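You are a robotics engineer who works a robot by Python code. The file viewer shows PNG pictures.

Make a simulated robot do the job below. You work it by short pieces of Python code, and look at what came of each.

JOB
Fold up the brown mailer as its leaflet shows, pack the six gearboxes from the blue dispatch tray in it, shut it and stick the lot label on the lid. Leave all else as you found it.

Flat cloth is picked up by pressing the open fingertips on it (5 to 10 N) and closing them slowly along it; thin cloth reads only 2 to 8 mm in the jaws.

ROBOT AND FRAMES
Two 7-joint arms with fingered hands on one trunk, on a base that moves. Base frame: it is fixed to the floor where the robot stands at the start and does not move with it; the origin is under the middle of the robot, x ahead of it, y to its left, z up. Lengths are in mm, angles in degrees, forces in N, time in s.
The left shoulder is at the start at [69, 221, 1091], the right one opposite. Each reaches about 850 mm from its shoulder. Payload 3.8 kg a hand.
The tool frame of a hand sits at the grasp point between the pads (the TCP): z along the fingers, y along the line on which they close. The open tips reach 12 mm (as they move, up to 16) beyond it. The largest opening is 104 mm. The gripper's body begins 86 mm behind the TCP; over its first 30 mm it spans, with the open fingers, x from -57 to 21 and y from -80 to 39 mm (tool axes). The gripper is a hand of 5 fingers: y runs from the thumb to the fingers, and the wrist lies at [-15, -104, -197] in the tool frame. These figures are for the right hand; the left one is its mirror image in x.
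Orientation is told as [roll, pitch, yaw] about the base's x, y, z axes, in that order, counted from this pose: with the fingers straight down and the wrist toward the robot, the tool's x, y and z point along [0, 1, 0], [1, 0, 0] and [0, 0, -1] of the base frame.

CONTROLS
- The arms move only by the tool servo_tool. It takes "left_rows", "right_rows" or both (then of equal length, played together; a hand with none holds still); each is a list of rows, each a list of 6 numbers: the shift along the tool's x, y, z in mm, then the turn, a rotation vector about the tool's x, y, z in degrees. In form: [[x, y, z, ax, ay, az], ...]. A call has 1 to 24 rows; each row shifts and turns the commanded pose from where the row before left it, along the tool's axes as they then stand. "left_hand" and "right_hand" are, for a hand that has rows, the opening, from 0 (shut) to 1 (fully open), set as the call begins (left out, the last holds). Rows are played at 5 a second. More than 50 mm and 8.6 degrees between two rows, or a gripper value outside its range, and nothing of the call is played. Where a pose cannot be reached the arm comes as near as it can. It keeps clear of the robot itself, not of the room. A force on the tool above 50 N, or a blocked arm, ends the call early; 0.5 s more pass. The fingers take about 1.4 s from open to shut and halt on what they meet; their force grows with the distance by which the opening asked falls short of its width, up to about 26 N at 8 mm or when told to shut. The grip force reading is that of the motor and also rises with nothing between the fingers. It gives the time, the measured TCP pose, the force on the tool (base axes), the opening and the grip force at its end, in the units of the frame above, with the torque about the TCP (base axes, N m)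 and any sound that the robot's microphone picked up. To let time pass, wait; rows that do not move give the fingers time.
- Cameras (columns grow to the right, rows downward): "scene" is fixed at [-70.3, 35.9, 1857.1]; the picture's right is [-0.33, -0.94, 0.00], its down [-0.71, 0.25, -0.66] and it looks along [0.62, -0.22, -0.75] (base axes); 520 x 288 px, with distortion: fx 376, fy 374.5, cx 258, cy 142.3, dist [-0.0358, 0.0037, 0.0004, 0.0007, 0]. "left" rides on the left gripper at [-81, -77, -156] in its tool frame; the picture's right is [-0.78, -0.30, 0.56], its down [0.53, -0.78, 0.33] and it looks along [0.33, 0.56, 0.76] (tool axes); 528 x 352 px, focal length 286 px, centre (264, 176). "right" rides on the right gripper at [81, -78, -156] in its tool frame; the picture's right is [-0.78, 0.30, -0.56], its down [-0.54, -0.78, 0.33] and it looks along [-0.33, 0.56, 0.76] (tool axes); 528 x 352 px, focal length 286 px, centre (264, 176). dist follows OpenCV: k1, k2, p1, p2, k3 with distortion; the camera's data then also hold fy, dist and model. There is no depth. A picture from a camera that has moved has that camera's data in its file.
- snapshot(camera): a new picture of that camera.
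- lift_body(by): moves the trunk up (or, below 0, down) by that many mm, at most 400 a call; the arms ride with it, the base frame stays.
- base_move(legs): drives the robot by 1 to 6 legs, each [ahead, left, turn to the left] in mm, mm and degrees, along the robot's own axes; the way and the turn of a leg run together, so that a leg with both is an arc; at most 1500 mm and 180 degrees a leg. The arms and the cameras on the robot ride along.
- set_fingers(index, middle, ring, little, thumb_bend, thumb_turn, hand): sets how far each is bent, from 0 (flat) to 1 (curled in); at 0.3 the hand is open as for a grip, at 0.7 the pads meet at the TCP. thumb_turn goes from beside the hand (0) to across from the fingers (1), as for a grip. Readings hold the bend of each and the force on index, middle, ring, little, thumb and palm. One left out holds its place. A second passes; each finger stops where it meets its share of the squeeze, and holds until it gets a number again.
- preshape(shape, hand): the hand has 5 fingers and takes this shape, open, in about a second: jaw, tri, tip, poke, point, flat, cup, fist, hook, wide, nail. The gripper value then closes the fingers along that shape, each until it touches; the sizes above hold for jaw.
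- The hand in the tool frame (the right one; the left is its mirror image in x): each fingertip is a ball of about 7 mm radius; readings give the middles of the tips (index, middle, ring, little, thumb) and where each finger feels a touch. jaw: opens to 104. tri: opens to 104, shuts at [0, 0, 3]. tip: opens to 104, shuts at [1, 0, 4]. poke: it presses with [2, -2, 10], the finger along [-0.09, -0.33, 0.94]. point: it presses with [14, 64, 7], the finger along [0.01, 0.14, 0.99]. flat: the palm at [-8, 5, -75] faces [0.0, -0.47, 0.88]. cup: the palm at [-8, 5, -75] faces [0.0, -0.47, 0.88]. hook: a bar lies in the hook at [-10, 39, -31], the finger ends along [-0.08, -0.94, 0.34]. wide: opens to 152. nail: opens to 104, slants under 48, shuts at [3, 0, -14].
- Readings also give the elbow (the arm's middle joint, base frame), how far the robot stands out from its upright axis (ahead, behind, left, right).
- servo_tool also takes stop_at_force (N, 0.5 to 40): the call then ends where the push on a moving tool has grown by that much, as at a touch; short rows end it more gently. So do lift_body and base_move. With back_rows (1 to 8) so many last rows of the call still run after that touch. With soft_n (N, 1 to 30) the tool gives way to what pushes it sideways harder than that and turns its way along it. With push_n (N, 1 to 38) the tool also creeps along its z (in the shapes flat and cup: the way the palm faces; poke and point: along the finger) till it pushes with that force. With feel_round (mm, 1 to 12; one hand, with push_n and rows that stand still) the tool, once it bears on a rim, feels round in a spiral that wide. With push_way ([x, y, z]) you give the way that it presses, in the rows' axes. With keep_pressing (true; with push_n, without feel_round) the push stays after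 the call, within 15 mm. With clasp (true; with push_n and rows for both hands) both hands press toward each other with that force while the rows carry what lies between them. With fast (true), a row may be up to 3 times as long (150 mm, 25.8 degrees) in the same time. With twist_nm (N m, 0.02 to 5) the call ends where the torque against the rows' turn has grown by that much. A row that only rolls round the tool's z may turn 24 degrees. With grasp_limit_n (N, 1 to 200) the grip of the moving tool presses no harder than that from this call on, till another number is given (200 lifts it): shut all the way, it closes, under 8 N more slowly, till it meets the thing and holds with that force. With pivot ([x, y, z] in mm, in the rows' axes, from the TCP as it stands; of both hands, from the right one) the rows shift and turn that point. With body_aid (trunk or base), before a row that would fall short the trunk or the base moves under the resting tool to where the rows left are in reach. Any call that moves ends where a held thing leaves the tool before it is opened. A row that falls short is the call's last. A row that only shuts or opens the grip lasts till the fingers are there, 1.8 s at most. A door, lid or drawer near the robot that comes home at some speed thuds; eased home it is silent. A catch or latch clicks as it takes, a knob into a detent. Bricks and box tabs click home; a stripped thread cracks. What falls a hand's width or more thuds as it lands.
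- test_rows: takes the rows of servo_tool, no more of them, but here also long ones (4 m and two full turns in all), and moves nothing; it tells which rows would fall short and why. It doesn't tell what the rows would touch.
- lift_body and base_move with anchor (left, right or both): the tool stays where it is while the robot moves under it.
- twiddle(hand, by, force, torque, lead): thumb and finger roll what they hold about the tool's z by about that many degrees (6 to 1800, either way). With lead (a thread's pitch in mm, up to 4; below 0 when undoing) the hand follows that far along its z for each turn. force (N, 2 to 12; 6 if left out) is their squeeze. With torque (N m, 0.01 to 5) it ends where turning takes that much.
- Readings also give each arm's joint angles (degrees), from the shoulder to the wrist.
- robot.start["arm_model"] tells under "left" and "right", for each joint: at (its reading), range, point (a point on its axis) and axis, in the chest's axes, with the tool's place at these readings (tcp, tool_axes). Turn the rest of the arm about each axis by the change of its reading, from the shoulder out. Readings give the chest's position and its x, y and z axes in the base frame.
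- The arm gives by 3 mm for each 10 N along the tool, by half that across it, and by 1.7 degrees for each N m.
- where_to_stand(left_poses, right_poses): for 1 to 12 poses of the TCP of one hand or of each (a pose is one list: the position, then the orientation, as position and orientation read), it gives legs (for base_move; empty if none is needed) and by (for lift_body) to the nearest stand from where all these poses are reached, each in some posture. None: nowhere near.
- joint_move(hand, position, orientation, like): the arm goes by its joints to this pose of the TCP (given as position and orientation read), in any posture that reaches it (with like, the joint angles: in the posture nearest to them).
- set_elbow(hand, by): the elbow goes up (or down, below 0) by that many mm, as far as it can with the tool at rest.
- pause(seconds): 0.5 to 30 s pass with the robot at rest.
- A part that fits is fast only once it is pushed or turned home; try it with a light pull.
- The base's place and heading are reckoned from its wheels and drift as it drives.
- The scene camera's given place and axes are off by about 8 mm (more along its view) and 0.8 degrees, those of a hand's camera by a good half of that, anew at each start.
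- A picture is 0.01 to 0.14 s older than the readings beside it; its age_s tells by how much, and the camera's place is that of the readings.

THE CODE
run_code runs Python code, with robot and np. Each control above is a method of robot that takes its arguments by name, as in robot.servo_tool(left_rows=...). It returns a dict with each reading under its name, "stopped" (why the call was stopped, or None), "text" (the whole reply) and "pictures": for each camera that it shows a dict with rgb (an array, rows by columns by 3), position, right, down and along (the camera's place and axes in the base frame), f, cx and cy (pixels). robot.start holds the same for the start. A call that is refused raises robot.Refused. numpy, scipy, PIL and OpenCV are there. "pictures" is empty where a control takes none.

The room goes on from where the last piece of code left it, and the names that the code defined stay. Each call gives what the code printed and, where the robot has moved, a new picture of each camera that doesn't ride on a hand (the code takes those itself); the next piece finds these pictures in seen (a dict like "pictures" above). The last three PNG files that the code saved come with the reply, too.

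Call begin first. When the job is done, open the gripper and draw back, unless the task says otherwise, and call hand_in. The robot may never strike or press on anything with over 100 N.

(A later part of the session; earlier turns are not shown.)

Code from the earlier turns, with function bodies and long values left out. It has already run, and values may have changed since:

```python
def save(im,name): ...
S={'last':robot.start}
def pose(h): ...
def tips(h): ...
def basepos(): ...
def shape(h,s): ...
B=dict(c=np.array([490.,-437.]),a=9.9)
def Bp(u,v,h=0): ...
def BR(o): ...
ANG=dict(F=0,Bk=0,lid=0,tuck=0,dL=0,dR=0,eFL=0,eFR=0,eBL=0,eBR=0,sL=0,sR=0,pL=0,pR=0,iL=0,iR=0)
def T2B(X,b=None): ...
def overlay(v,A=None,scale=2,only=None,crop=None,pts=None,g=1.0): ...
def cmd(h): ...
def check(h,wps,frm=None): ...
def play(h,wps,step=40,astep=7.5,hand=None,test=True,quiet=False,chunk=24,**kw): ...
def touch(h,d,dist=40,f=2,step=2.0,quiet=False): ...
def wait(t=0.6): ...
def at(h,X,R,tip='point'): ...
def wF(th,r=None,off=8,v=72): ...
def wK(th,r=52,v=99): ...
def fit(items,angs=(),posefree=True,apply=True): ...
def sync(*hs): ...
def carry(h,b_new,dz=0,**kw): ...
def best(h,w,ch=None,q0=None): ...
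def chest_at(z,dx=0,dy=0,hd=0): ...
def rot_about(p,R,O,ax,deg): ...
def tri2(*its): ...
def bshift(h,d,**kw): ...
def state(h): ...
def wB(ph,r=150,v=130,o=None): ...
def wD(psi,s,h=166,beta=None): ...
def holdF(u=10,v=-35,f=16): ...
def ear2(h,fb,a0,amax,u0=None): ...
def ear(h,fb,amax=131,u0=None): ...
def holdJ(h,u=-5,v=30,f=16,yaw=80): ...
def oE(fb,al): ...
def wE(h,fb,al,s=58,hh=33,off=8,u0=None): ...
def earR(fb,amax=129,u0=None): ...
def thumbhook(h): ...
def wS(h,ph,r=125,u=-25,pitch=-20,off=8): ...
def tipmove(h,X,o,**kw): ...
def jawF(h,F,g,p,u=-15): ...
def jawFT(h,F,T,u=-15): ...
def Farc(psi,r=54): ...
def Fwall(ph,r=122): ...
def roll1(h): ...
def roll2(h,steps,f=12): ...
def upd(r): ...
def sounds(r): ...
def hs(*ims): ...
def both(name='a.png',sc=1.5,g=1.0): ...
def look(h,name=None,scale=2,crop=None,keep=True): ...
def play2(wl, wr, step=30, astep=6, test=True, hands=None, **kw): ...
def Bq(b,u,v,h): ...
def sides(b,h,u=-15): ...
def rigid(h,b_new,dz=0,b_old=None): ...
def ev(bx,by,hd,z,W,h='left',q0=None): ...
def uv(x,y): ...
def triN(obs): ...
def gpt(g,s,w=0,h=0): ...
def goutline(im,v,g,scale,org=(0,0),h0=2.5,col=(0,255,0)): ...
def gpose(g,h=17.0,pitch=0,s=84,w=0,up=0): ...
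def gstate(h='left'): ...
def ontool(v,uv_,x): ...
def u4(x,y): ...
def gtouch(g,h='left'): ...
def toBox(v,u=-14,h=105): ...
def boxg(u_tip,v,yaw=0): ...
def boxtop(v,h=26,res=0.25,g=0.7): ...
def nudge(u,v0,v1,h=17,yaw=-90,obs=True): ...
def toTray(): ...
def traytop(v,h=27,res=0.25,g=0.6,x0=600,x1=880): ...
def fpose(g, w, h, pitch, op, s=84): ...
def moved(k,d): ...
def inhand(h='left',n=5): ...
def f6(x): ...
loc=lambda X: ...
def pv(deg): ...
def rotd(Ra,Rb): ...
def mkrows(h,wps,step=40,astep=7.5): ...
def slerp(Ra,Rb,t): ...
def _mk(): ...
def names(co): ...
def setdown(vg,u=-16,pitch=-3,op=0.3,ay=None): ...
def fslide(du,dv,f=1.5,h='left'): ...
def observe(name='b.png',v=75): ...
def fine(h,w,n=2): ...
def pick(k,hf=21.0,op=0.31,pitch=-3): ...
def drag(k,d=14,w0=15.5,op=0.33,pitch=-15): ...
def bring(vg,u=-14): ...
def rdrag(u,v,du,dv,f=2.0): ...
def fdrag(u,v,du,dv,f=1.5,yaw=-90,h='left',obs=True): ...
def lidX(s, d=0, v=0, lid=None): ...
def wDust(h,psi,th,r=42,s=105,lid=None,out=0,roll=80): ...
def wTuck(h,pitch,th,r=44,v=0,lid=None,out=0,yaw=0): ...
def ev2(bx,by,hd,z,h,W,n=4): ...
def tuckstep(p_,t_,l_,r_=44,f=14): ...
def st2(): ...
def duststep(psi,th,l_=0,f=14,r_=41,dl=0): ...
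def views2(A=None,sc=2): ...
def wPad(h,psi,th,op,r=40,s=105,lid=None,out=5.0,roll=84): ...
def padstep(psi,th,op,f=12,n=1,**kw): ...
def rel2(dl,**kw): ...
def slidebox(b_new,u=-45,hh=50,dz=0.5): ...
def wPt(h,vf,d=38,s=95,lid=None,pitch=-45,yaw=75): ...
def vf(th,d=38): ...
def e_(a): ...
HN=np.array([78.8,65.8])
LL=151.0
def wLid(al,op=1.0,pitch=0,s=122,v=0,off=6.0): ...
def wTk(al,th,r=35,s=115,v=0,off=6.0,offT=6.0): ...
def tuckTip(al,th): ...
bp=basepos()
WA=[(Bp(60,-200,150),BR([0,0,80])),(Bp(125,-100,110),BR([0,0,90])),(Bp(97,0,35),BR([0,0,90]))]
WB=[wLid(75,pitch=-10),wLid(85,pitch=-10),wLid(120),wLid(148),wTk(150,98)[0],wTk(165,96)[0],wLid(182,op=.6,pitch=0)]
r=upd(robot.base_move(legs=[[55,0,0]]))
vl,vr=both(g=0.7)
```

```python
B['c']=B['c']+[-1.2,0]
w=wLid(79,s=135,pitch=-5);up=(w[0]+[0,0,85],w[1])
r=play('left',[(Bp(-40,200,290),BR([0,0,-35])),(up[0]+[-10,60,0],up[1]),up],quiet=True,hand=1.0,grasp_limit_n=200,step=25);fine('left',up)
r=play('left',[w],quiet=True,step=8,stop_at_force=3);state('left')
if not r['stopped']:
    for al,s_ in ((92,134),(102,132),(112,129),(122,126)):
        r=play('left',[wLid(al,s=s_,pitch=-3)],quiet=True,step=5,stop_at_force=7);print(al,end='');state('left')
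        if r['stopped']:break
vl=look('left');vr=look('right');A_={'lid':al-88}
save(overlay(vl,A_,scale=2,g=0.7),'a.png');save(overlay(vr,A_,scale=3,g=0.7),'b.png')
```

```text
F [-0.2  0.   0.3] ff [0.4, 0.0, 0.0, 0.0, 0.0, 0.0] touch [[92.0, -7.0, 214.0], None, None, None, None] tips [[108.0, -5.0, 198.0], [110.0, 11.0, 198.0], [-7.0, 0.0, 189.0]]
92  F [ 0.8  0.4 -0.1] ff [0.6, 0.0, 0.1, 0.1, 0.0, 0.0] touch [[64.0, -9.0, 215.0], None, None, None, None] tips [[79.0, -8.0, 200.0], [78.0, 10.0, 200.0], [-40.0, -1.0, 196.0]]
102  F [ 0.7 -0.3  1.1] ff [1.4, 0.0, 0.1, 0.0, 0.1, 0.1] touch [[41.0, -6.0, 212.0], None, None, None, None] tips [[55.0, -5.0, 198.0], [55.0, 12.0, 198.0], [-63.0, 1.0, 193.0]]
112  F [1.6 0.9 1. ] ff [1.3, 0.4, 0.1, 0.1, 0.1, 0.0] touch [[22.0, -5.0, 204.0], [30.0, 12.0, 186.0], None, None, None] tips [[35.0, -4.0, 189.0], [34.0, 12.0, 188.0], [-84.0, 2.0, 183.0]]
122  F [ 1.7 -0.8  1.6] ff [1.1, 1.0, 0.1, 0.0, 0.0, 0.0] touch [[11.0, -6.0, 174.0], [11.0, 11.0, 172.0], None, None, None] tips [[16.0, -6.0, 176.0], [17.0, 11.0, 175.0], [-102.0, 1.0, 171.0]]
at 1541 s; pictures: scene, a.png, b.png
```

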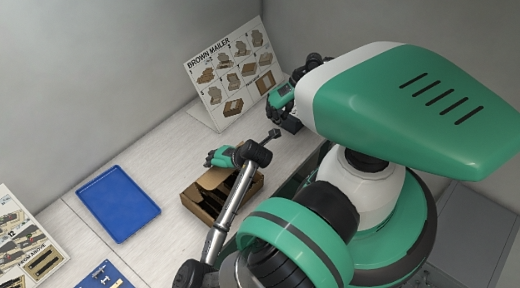

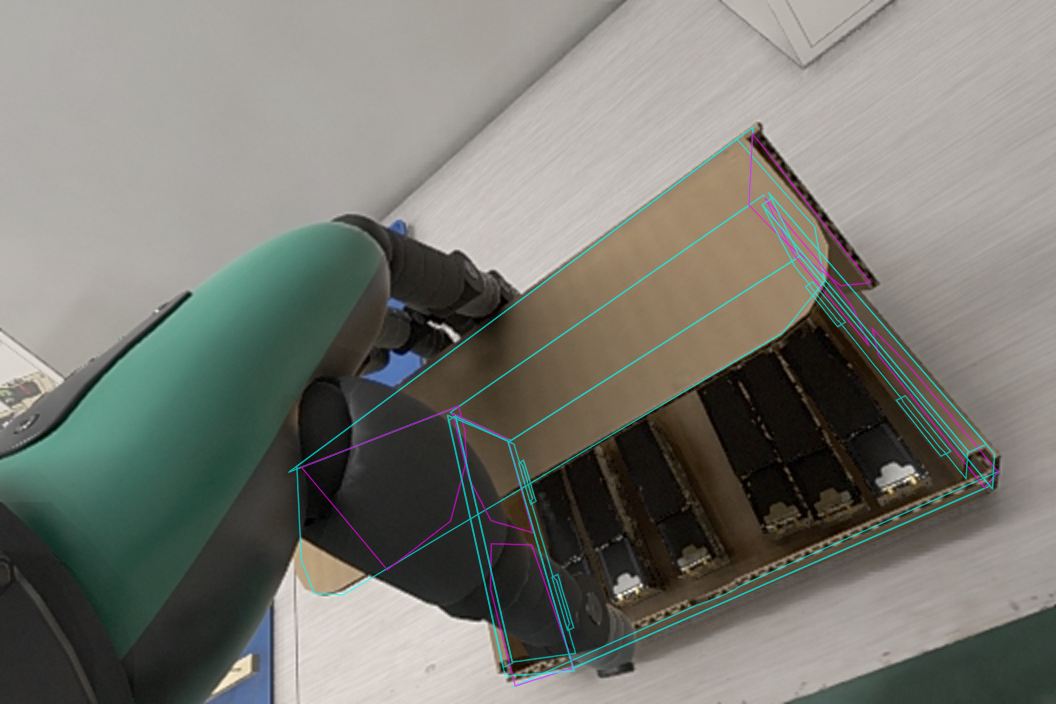

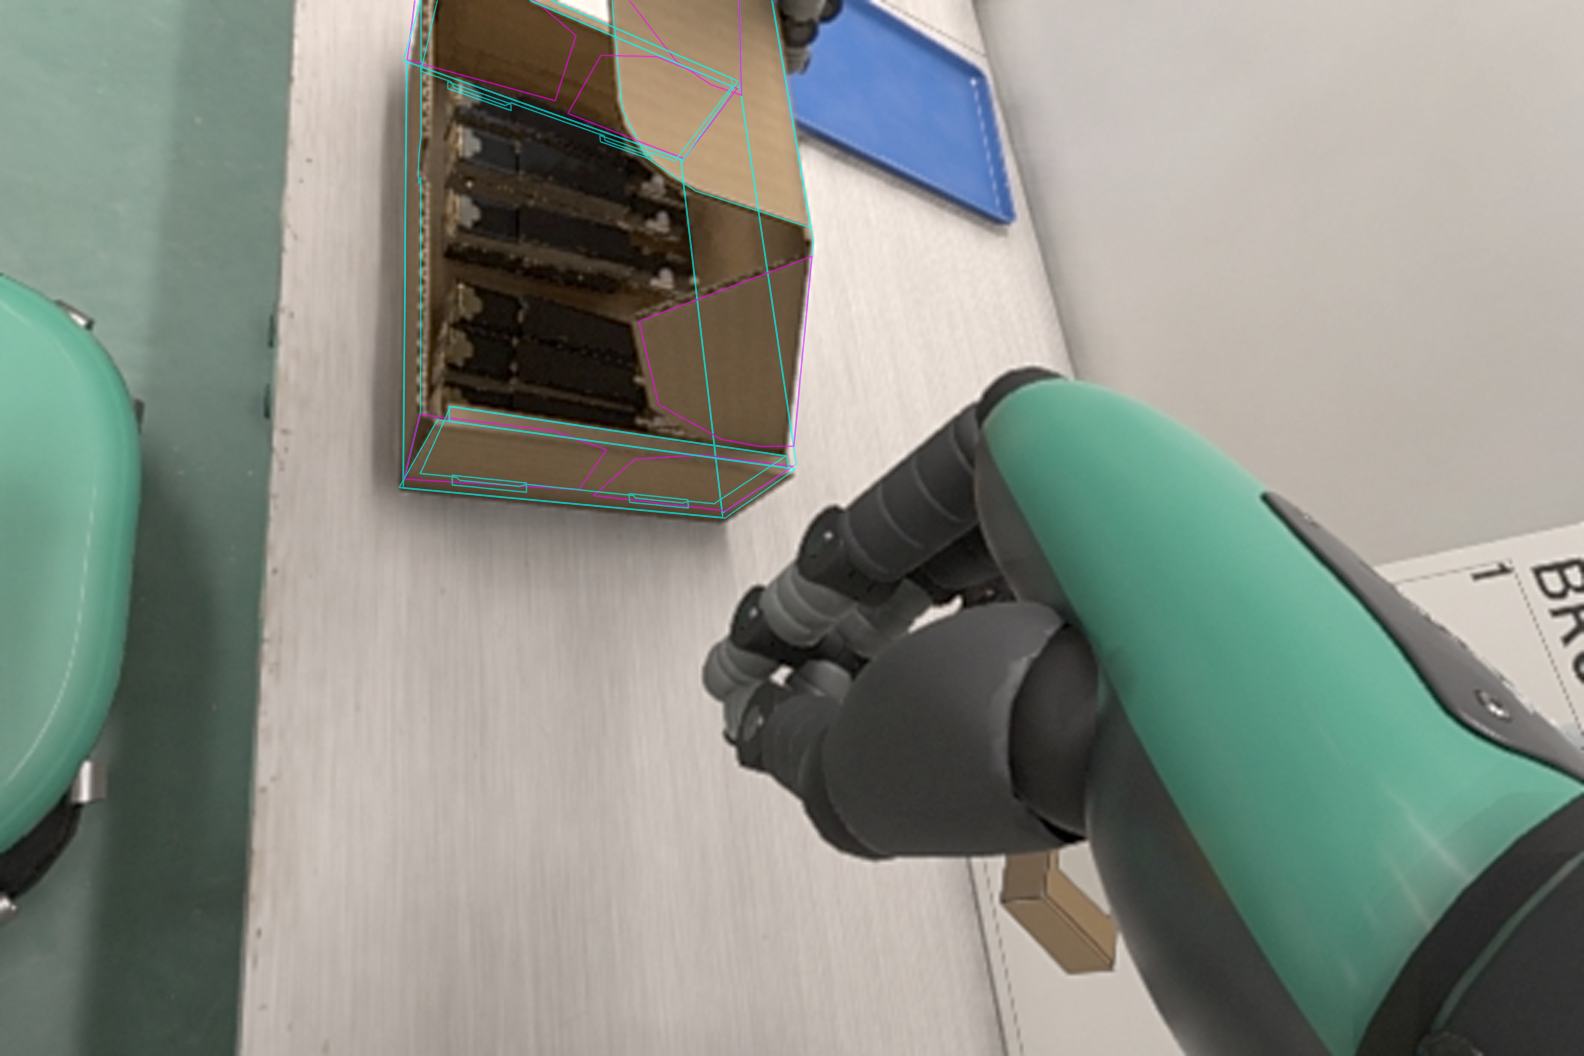

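```python
for al,s_ in ((130,122),(138,119),(144,116),(149,115)):
    r=play('left',[wLid(al,s=s_,pitch=-2)],quiet=True,step=4,stop_at_force=6);print(al,end='');state('left')
    if r['stopped']:break
vl=look('left');vr=look('right');vs=look('scene');A_={'lid':al-88}
save(overlay(vl,A_,scale=3,g=0.7),'a.png');save(overlay(vr,A_,scale=5,crop=(100,0,330,200),g=0.7),'b.png');save(overlay(vs,A_,scale=7,crop=(160,130,290,250),g=0.7),'c.png')
```

```text
130  F [ 0.4 -0.1  2.2] ff [1.3, 1.1, 0.1, 0.0, 0.0, 0.1] touch [[-1.0, -6.0, 160.0], [1.0, 10.0, 159.0], None, None, None] tips [[4.0, -6.0, 165.0], [6.0, 11.0, 164.0], [-114.0, 0.0, 161.0]]
138  F [ 0.5 -0.5  1.9] ff [0.7, 1.7, 0.0, 0.1, 0.0, 0.1] touch [[-12.0, -5.0, 148.0], [-10.0, 11.0, 146.0], None, None, None] tips [[-7.0, -5.0, 152.0], [-7.0, 12.0, 151.0], [-126.0, 1.0, 148.0]]
144  F [-0.2 -0.3  2.3] ff [0.7, 1.5, 0.1, 0.0, 0.0, 0.1] touch [[-15.0, -5.0, 135.0], [-15.0, 11.0, 135.0], None, None, None] tips [[-12.0, -6.0, 140.0], [-12.0, 11.0, 140.0], [-131.0, 1.0, 137.0]]
149  F [ 0.1 -0.6  2.7] ff [0.3, 1.8, 0.0, 0.1, 0.0, 0.0] touch [None, [-20.0, 11.0, 127.0], None, None, None] tips [[-18.0, -6.0, 132.0], [-17.0, 11.0, 131.0], [-137.0, 0.0, 128.0]]
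at 1549 s; pictures: scene, a.png, b.png, c.png
```

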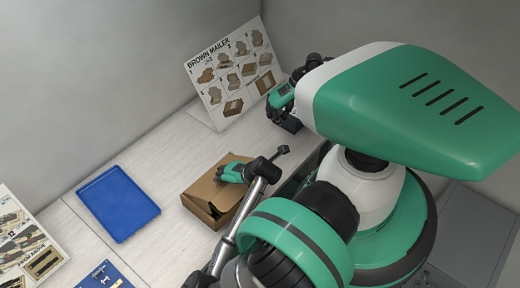

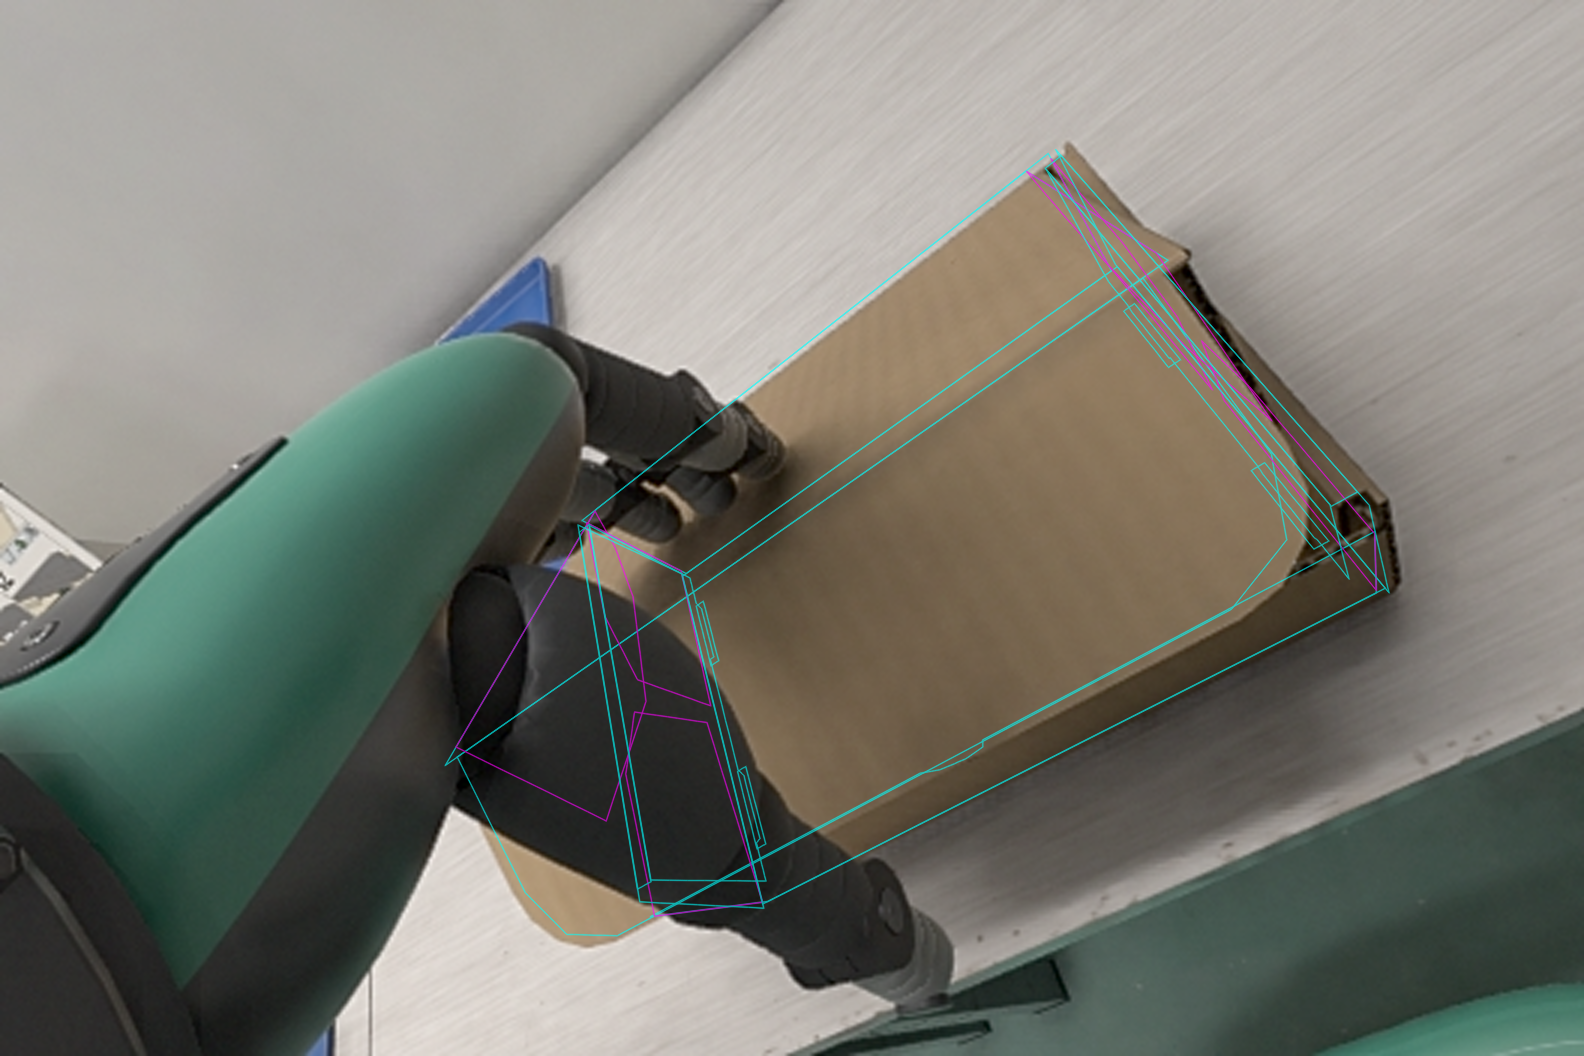

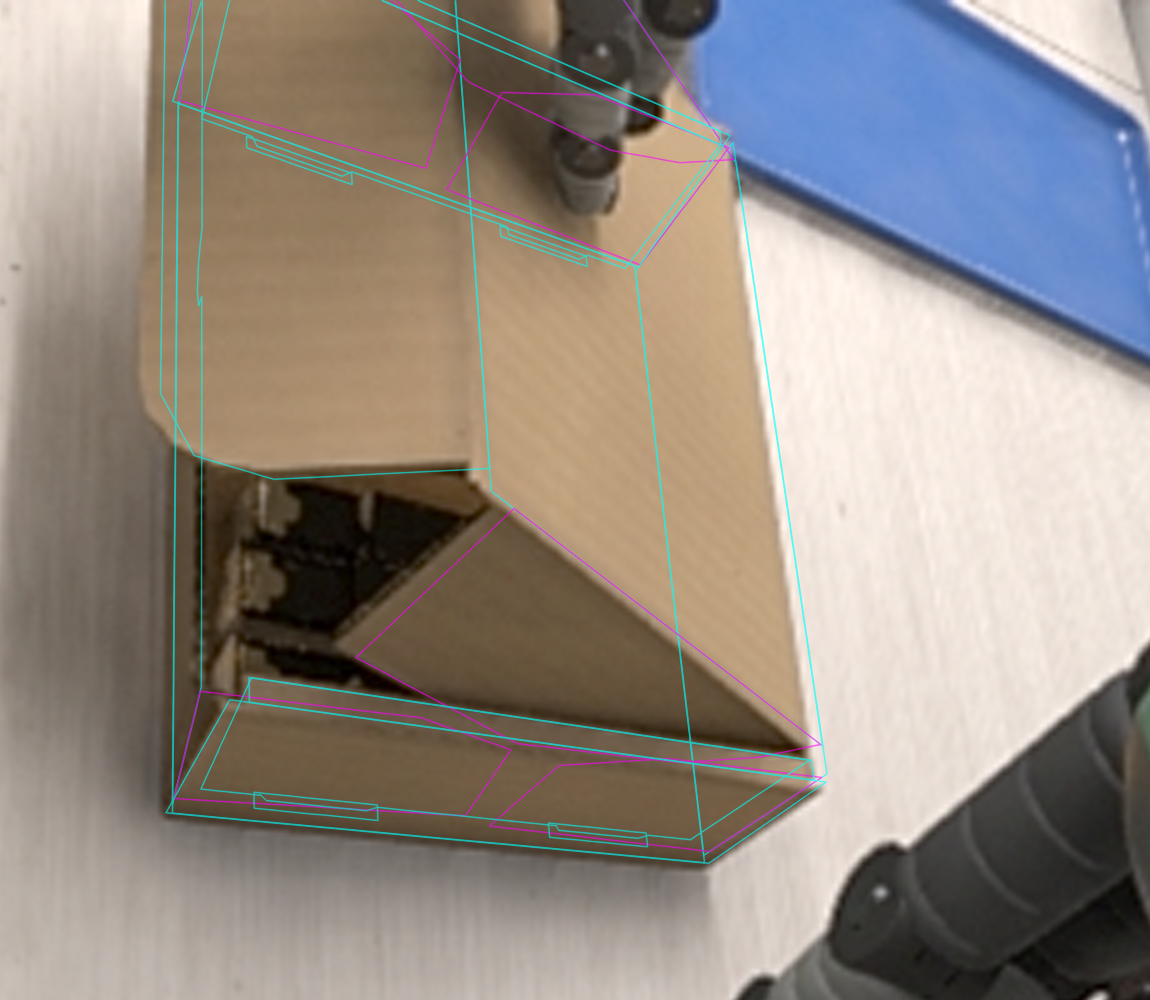

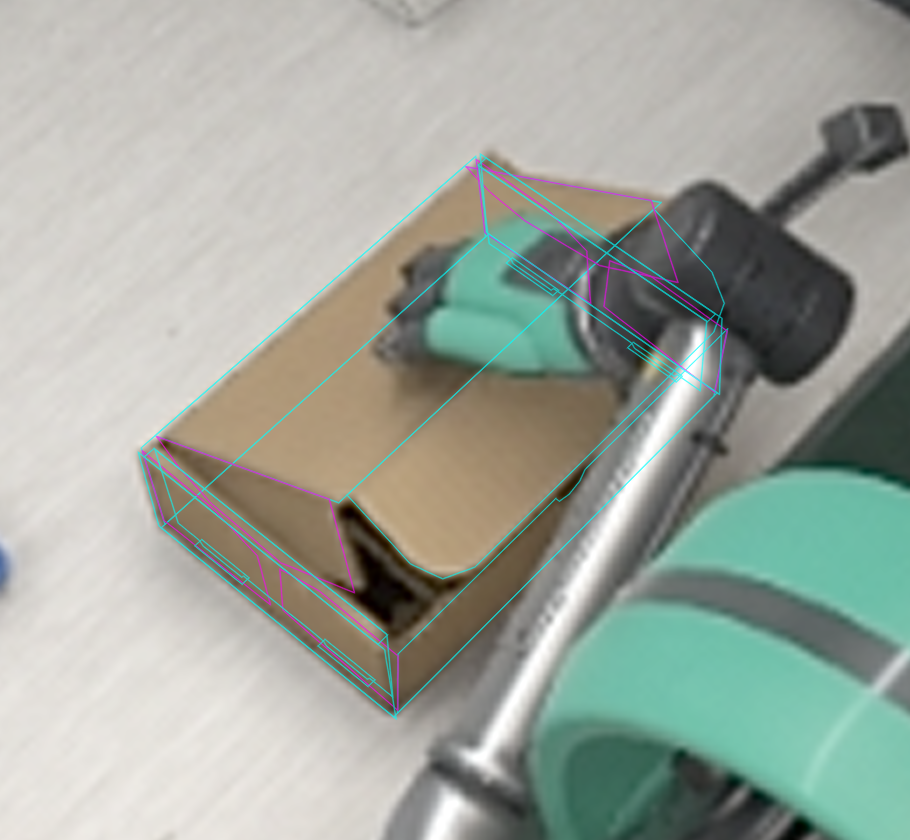

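```python
print(B, ANG, HN, LL)
print(state('left')); print(state('right'))
```

```text
{'c': array([ 486.8, -388. ]), 'a': 0.0} {'F': 83.76704386189324, 'Bk': 88, 'lid': -3.0792491455943822, 'tuck': 59.07899488016989, 'dL': 85, 'dR': 85, 'eFL': 90, 'eFR': 90, 'eBL': 90, 'eBR': 90, 'sL': 90, 'sR': 90, 'pL': 90, 'pR': 90, 'iL': 90, 'iR': 90} [78.8 65.8] 151.0
  F [ 0.1 -0.6  2.7] ff [0.3, 1.8, 0.0, 0.1, 0.0, 0.0] touch [None, [-20.0, 11.0, 127.0], None, None, None] tips [[-18.0, -6.0, 132.0], [-17.0, 11.0, 131.0], [-137.0, 0.0, 128.0]]
None
  F [-0.6  0.3 -0.8] ff [0.0, 0.0, 0.0, 0.0, 0.0, 0.0] touch [] tips [[-47.0, -233.0, 196.0], [-32.0, -244.0, 197.0], [-43.0, -243.0, 198.0]]
None
at 1549 s; pictures: none, as the robot has not moved
```

```python
both('a.png')
```

```text
views 277 278
at 1552 s; pictures: a.png
```

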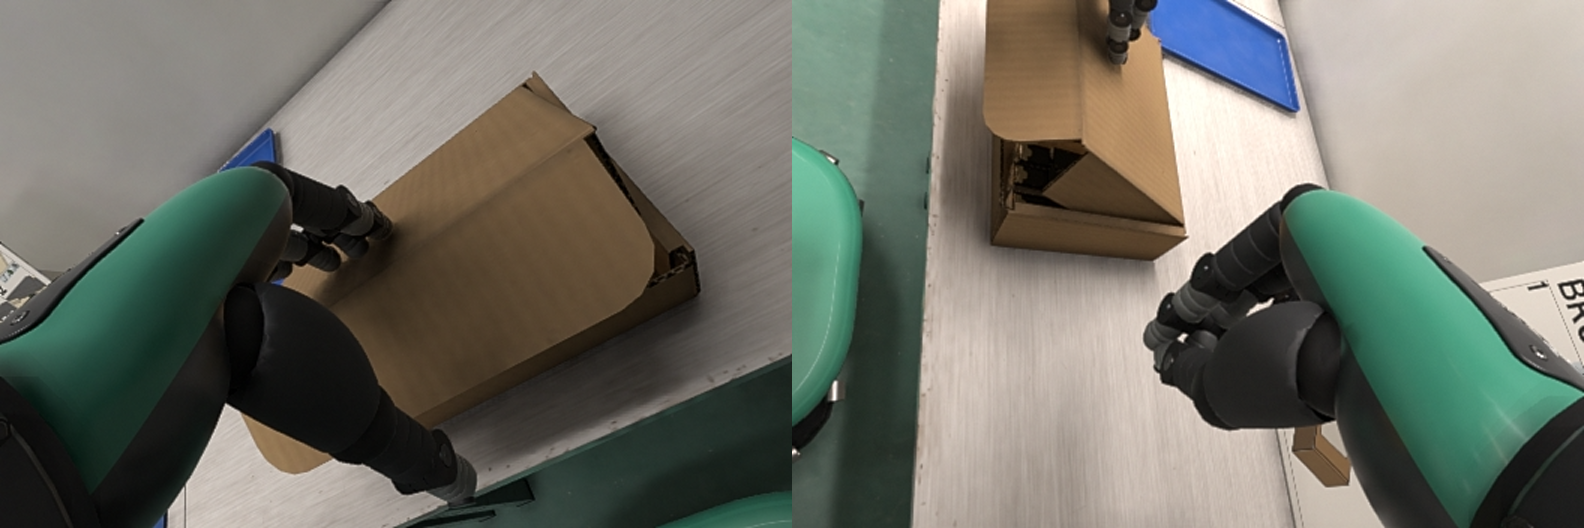

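```python
WA=[(Bp(60,-200,150),BR([0,0,80])),(Bp(125,-100,110),BR([0,0,90])),(Bp(105,-10,45),BR([0,0,90]))]
print(check('right',WA))
print(S['last']['left_elbow'] if 'left_elbow' in S['last'] else [k for k in S['last'].keys()])
r=play('right',WA[:2],step=20,stop_at_force=4)
state('right');state('left')
vl,vr,vs=views2({'lid':149-88,'tuck':59})
```

```text
(True, 'every row is in reach\nright fingertips at the last pose, as now bent (base frame): [[704.0, -28.0, 823.0], [720.0, -20.0, 824.0], [733.0, -10.0, 827.0], [745.0, -1.0, 839.0], [714.0, -29.0, 825.0]]')
[214.9, 56.9, 1037.0]
t=1564.5 stop=None
 right: p=[ 609.1 -487.6  892.7] o=[ 0.1 -0.1 89.9] F=[-0.5  0.2 -0.2] w=0.1 g=13.3 ff=[0.0, 0.1, 0.1, 0.0, 0.0, 0.0] q=[ 49  21 -39  57  76 -80 -75]
  F [-0.5  0.2 -0.2] ff [0.0, 0.1, 0.1, 0.0, 0.0, 0.0] touch [] tips [[115.0, -95.0, 108.0], [133.0, -96.0, 109.0], [124.0, -102.0, 110.0]]
  F [0.7 0.  1.2] ff [0.1, 1.2, 0.0, 0.0, 0.0, 0.1] touch [None, [-21.0, 12.0, 125.0], None, None, None] tips [[-18.0, -6.0, 132.0], [-18.0, 12.0, 130.0], [-137.0, 1.0, 128.0]]
at 1565 s; pictures: scene, a.png, b.png
```

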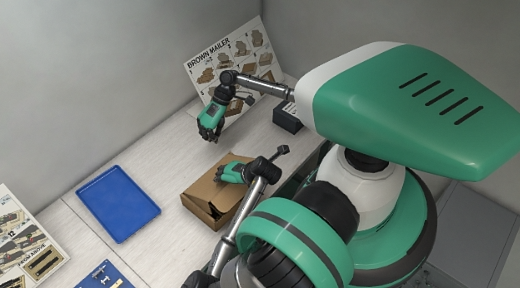

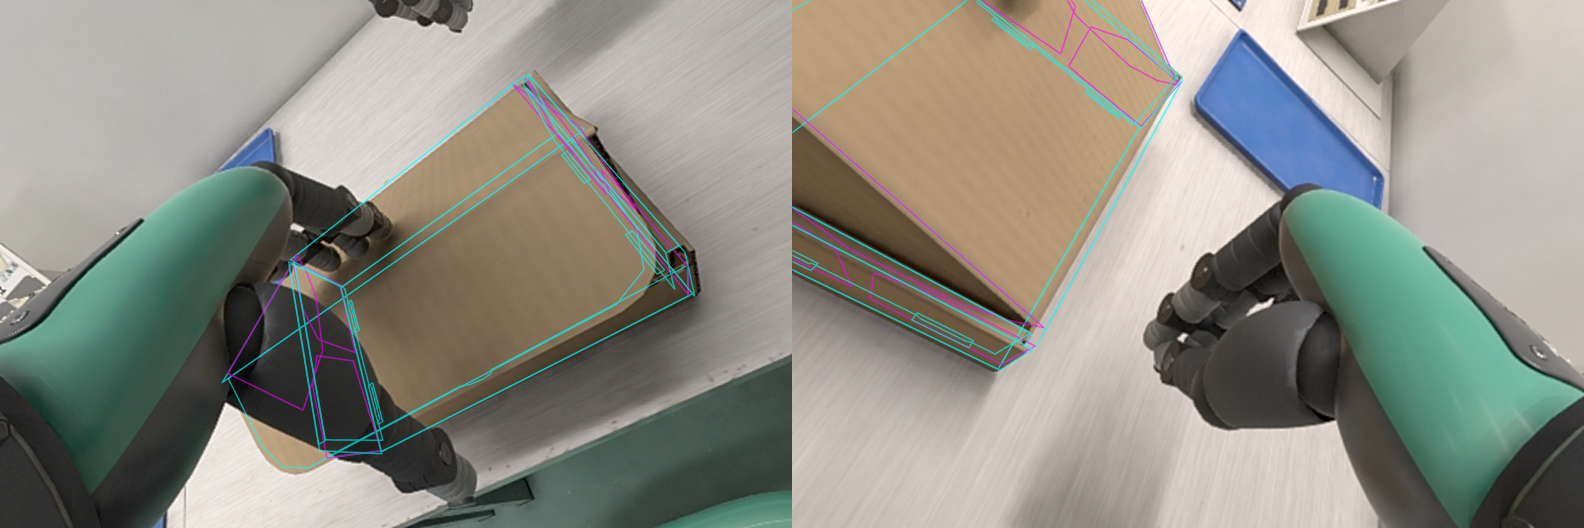

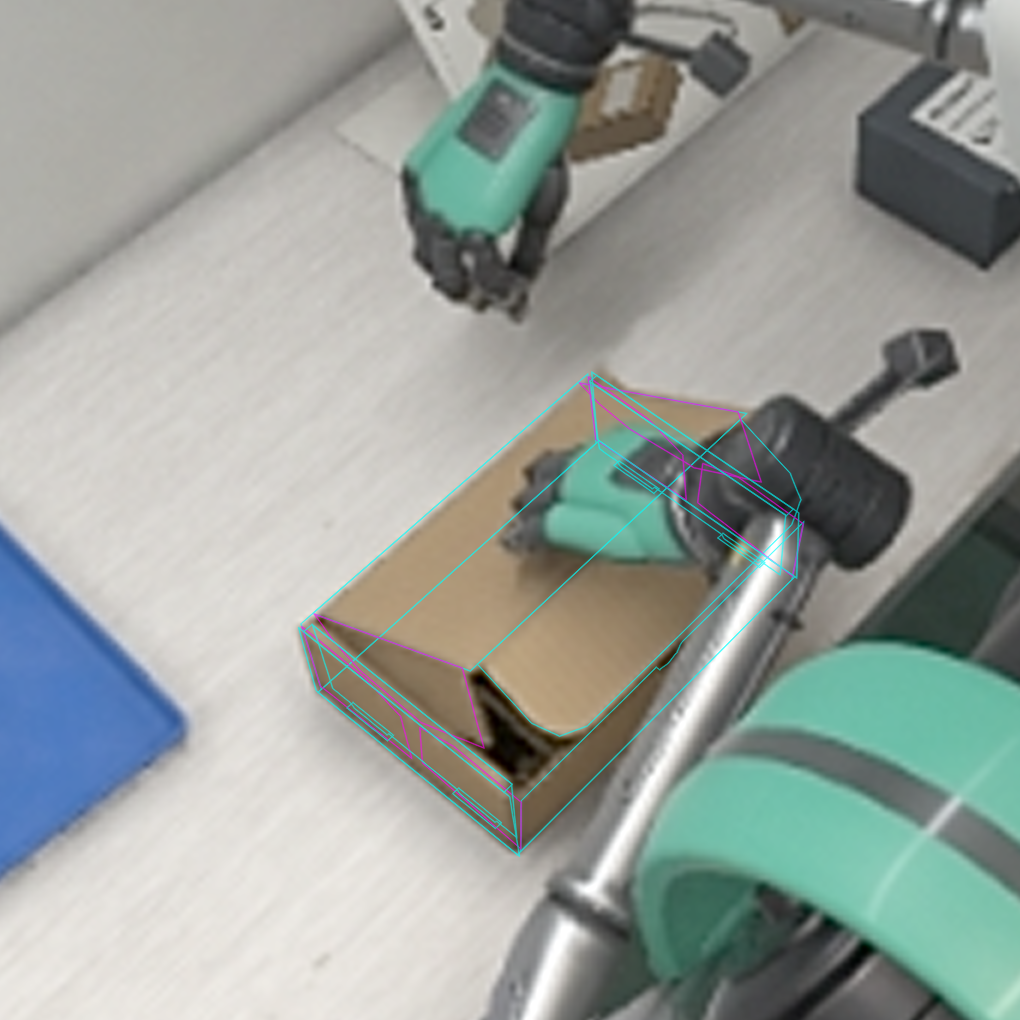

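```python
r=play('right',[(Bp(108,-10,70),BR([0,0,90])),(Bp(104,0,38),BR([0,0,90]))],step=10,stop_at_force=3)
state('right')
r=touch('right',[-1,0,0],dist=14,f=1.0,step=1.0)
state('right');state('left');print(T2B(pose('right')[0]))
vl,vr,vs=views2({'lid':149-88,'tuck':59})
```

```text
t=1570.4 stop=None
 right: p=[ 590.3 -388.4  820.2] o=[ 0.1 -0.1 89.9] F=[ 0.3  0.3 -0.4] w=0.1 g=14.0 ff=[0.0, 0.0, 0.1, 0.1, 0.0, 0.0] q=[ 47   8 -43  47  70 -69 -75]
  F [ 0.3  0.3 -0.4] ff [0.0, 0.0, 0.1, 0.1, 0.0, 0.0] touch [] tips [[96.0, 4.0, 35.0], [114.0, 3.0, 37.0], [105.0, -3.0, 37.0]]
EXTRA {'stopped in row 14 (right hand)': "the force on the tool changed by as much as was asked; the commanded pose now lies on the row's line, as far along as the tool got"}
t=1574.0 stop=stopped in row 14 (right hand): the force on the tool changed by as much as was asked; the commanded pose now lies on the row's line, as far along as the tool got
 right: p=[ 578.1 -389.1  818.7] o=[ 0.1 -0.1 89.9] F=[ 0.4  0.5 -0.2] w=0.1 g=14.1 ff=[0.6, 0.0, 0.1, 0.1, 0.1, 0.0] q=[ 44  10 -43  53  70 -69 -72]
  F [ 0.4  0.5 -0.2] ff [0.6, 0.0, 0.1, 0.1, 0.1, 0.0] touch [[75.0, 14.0, 62.0], None, None, None, None] tips [[84.0, 4.0, 34.0], [102.0, 2.0, 35.0], [93.0, -3.0, 36.0]]
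  F [1.  0.6 1.5] ff [0.1, 0.9, 0.0, 0.0, 0.1, 0.0] touch [None, [-20.0, 11.0, 125.0], None, None, None] tips [[-17.0, -6.0, 131.0], [-18.0, 12.0, 130.0], [-137.0, 1.0, 128.0]]
[91.3 -1.1 38. ]
at 1574 s; pictures: scene, a.png, b.png
```

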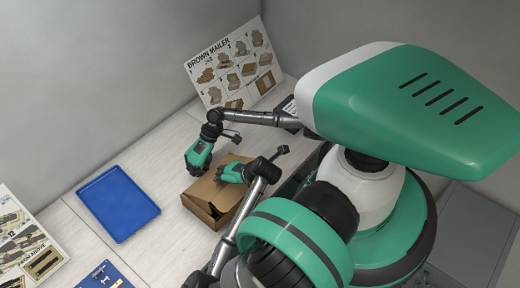

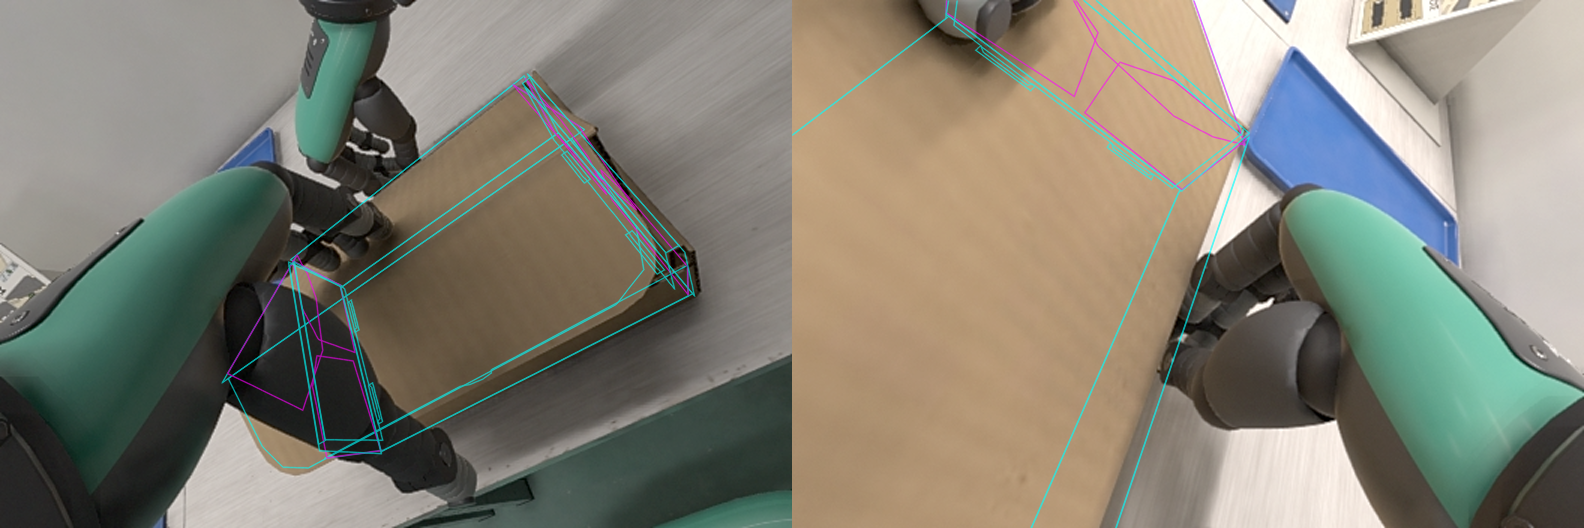

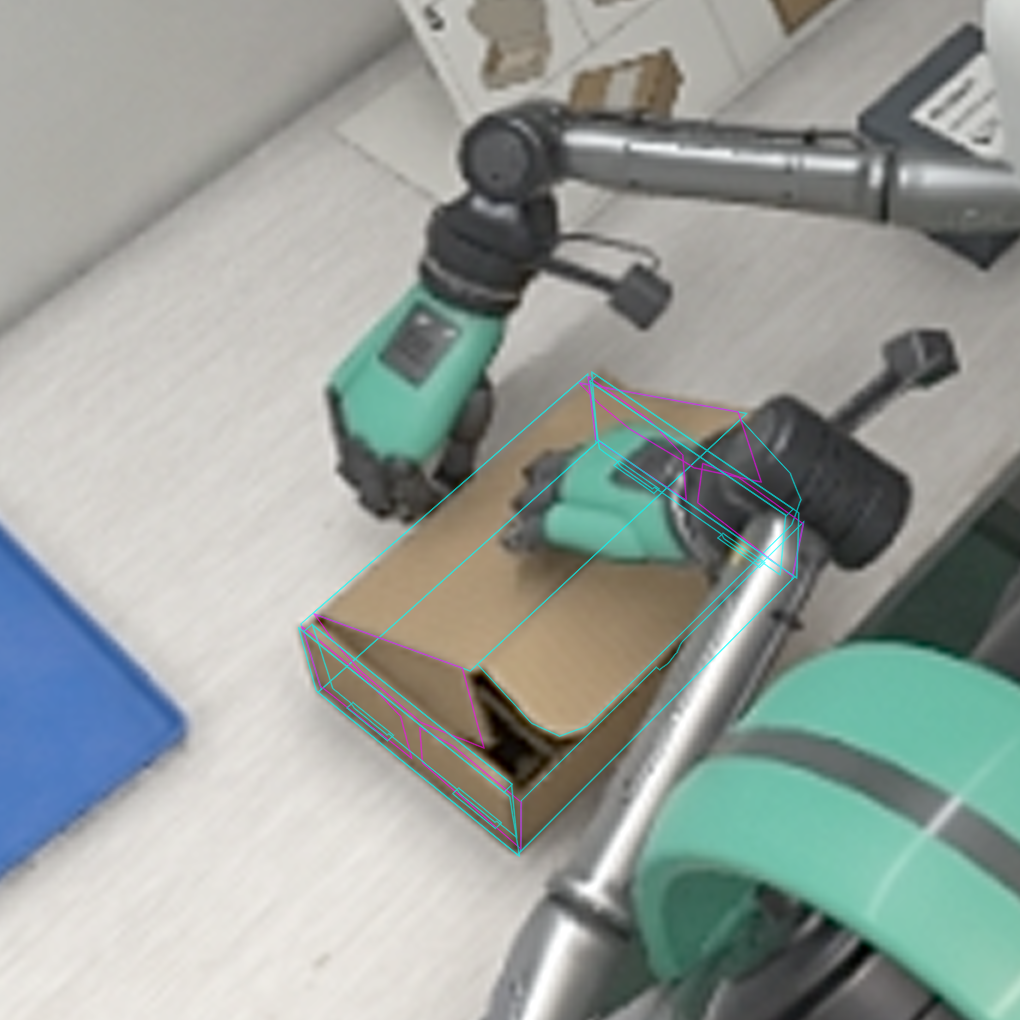

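```python
sync('right')
p,R=cmd('right')
play('right',[(Bp(91.8,-12,38),BR([0,0,90]))],step=3,quiet=True)
state('right')
HN=np.array([75.8,65.8])
for al,th in [(148,60),(148,80),(150,98),(156,101),(162,100)]:
    w,op,pp=wTk(al,th);print(al,th,T2B(w[0]).round(0),round(op,2),round(pp,1),tuckTip(al,th).round(1),check('left',[w])[0])
print(T2B(cmd('left')[0]))
```

```text
F [ 0.2 -1.  -0.7] ff [0.0, 0.0, 0.0, 0.0, 0.1, 0.0] touch [] tips [[84.0, -6.0, 35.0], [102.0, -8.0, 37.0], [93.0, -13.0, 37.0]]
148 60 [-52.   0. 137.] 0.5 2.4 [-104.8  117.9] True
148 80 [-49.   0. 132.] 0.45 -7.4 [-92.1 101.6] True
150 98 [-48.   0. 123.] 0.39 -18.2 [-77.3  86.1] True
156 101 [-52.   0. 110.] 0.38 -25.7 [-75.5  69.2] True
162 100 [-57.   0.  96.] 0.38 -31.2 [-76.1  53.5] True
[-75.8   0.  131.8]
at 1576 s; pictures: scene
```

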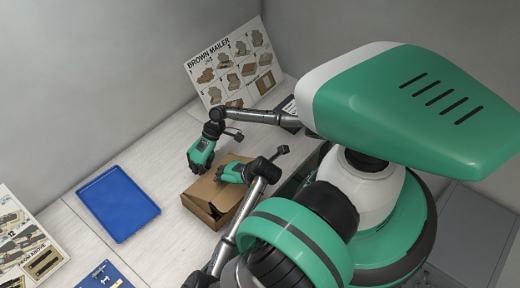

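```python
sync('left')
for op in (0.85,0.7,0.58):
    w=wLid(148.5,op=op,pitch=0,s=115)
    r=play('left',[w],step=4,hand=op,quiet=True,test=False)
state('left')
for al,th in [(148,60),(148,70),(148,80)]:
    w,op,pp=wTk(al,th)
    r=play('left',[w],step=3,astep=2.5,hand=op,quiet=True,test=False)
    print(al,th,r['left_opening'] if 'left_opening' in r else '');state('left');state('right')
vl,vr,vs=views2({'lid':148-91,'tuck':80,'Bk':91})
```

```text
F [-1.   1.1  2. ] ff [0.4, 0.0, 0.0, 0.1, 1.0, 0.0] touch [[-16.0, -6.0, 126.0], None, None, None, [-95.0, -1.0, 124.0]] tips [[-12.0, -7.0, 130.0], [-6.0, 10.0, 131.0], [-98.0, -1.0, 131.0]]
148 60 
  F [-1.5 -0.3  0.5] ff [0.3, 0.0, 0.0, 0.0, 1.1, 0.0] touch [None, None, None, None, [-89.0, -0.0, 129.0]] tips [[-8.0, -5.0, 131.0], [-1.0, 11.0, 132.0], [-93.0, -0.0, 137.0]]
  F [ 0.2 -0.1 -0.2] ff [0.1, 0.0, 0.0, 0.1, 0.0, 0.0] touch [] tips [[84.0, -6.0, 36.0], [102.0, -8.0, 37.0], [93.0, -13.0, 38.0]]
EXTRA {'stopped in row 2 (left hand)': 'the held thing left the tool; the commanded pose is now the measured one'}
t=1581.0 stop=stopped in row 2 (left hand): the held thing left the tool; the commanded pose is now the measured one
 left: p=[ 435.7 -388.   914.5] o=[-0.1 -2.3  0.1] F=[-1.1 -1.   0.7] w=82.9 g=5.3 ff=[0.0, 0.0, 0.0, 0.1, 1.2, 0.1] q=[ 30  21 -67 117  -2 -94  68]
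148 70 
  F [-1.1 -1.   0.7] ff [0.0, 0.0, 0.0, 0.1, 1.2, 0.1] touch [None, None, None, None, [-89.0, -0.0, 122.0]] tips [[-8.0, -5.0, 130.0], [-1.0, 11.0, 131.0], [-93.0, 0.0, 129.0]]
  F [ 0.9  1.  -0.3] ff [0.1, 0.0, 0.1, 0.0, 0.0, 0.0] touch [] tips [[84.0, -6.0, 36.0], [102.0, -8.0, 37.0], [93.0, -13.0, 38.0]]
148 80 
  F [-1.4 -0.3  1.2] ff [0.1, 0.0, 0.0, 0.0, 1.6, 0.0] touch [None, None, None, None, [-88.0, 0.0, 118.0]] tips [[-8.0, -4.0, 133.0], [-1.0, 11.0, 135.0], [-92.0, 1.0, 124.0]]
  F [-0.7  0.8  0.8] ff [0.0, 0.0, 0.0, 0.1, 0.0, 0.0] touch [] tips [[84.0, -6.0, 36.0], [102.0, -8.0, 37.0], [92.0, -13.0, 38.0]]
at 1584 s; pictures: scene, a.png, b.png
```

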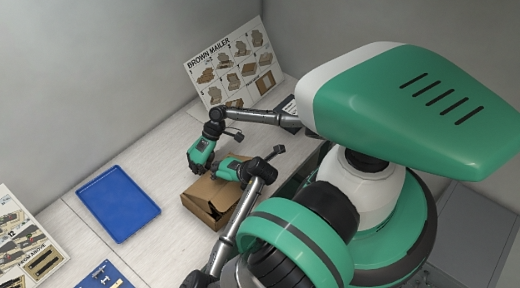

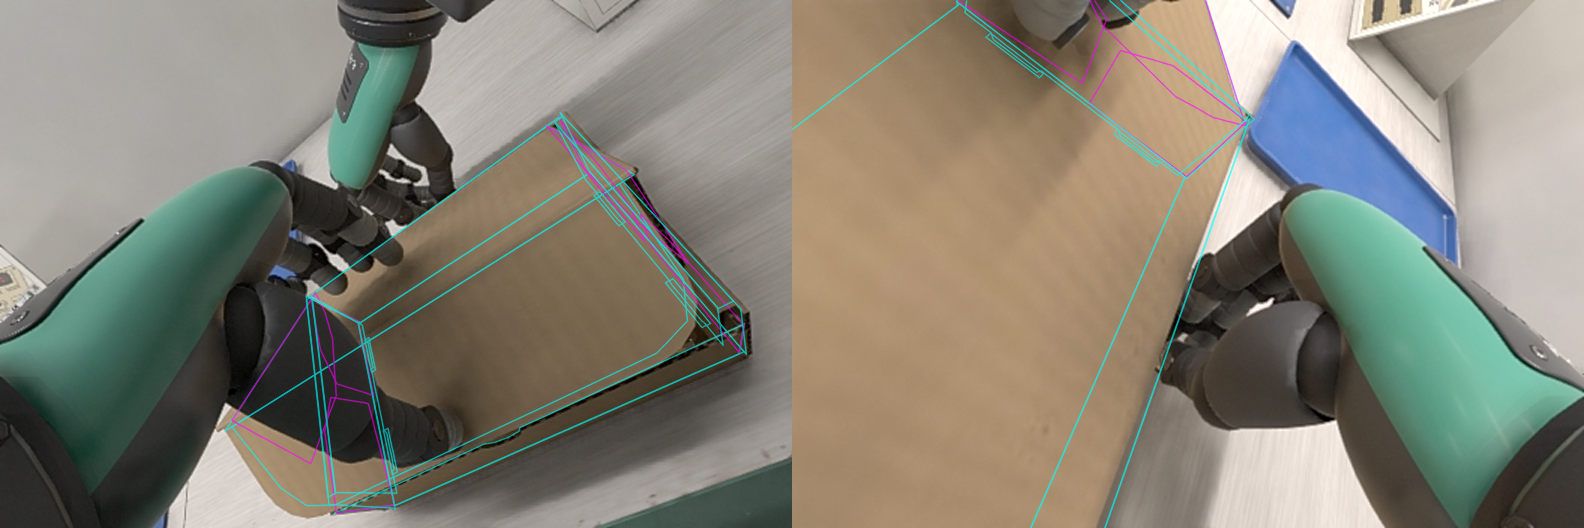

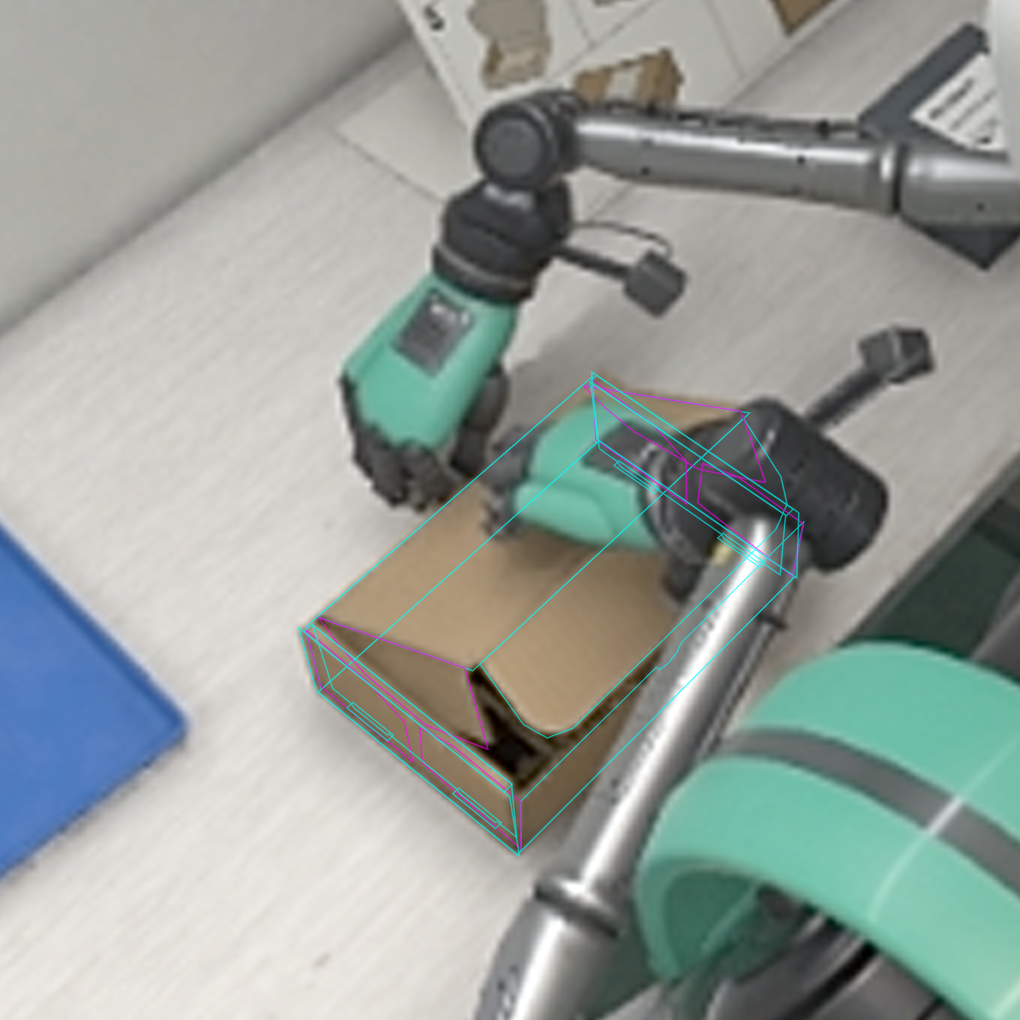

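```python
r=wait(0.6);state('left')
print(S['last']['text'][:1500])
p,R=pose('left');print(((tips('left')-p)@R).round(1))
```

```text
F [-0.9 -1.1  0.7] ff [0.0, 0.1, 0.0, 0.1, 1.7, 0.0] touch [None, None, None, None, [-87.0, 1.0, 118.0]] tips [[-8.0, -4.0, 133.0], [-1.0, 11.0, 135.0], [-92.0, 1.0, 124.0]]
time_s: 1586.8
left_position: [574.6, -100.5, 913.6]
left_orientation: [-0.2, -7.4, 31.7]
left_force: [-0.2, -1.4, 0.7]
left_mean force: [-1.14, -1.0, 1.27]
left_torque: [0.0, 0.01, 0.02]
left_width: 82.9
left_gripper_force: 5.0
left_shape: jaw
left_bend: [0.42, 0.37, 0.42, 0.43, 0.39, 0.99]
left_finger forces: [0.0, 0.1, 0.0, 0.1, 1.7, 0.0]
left_fingertips: [[-4.6, 42.8, 5.1], [10.9, 50.0, 4.3], [27.0, 45.4, -0.5], [41.9, 44.8, -12.9], [0.2, -42.1, 3.1]]
left_touch: [-, -, -, -, [0.0, -38.2, 10.1]]
left_joint angles: [29.5, 22.2, -69.7, 118.2, -8.0, -91.4, 70.5]
left_elbow: [217.5, 62.4, 1037.4]
right_position: [701.2, -35.6, 820.5]
right_orientation: [0.1, -0.1, 121.6]
right_force: [0.5, 0.4, -0.4]
right_mean force: [0.47, 0.59, -0.02]
right_torque: [-0.03, 0.0, 0.0]
right_width: 0.1
right_gripper_force: 14.5
right_shape: jaw
right_bend: [0.7, 0.71, 0.71, 0.71, 0.71, 1.0]
right_finger forces: [0.0, 0.1, 0.1, 0.1, 0.1, 0.0]
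right_fingertips: [[7.0, 4.6, 4.2], [-10.8, 3.2, 2.8], [-28.0, 3.9, 0.2], [-43.0, 5.8, -12.2], [-1.5, -2.1, 2.1]]
right_joint angles: [43.7, 11.7, -42.6, 53.7, 70.0, -69.6, -73.2]
right_elbow: [581.7, -377.3, 1081.2]
trunk travel left (down, up): [-352.0, 104.0]
robot x, y, heading: [248.3, -278.8, 32.4]
stands out: [578.0, 387.0, 368.0, 351.0]
chest position: [229.0, -292.3, 1281.2]
chest axes: [[0.8444, 0.5348, -0.0301], [-0.535, 0.8448, 0.0], [0.0255, 0.0161, 0.9995]]
stops so far: 2, the hardest at 55 N
[[ -4.6  42.8   5.1]
 [ 10.9  50.    4.3]
 [ 27.   45.4  -0.5]
 [ 41.9  44.8 -12.9]
 [  0.2 -42.1   3.1]]
at 1587 s; pictures: scene
```

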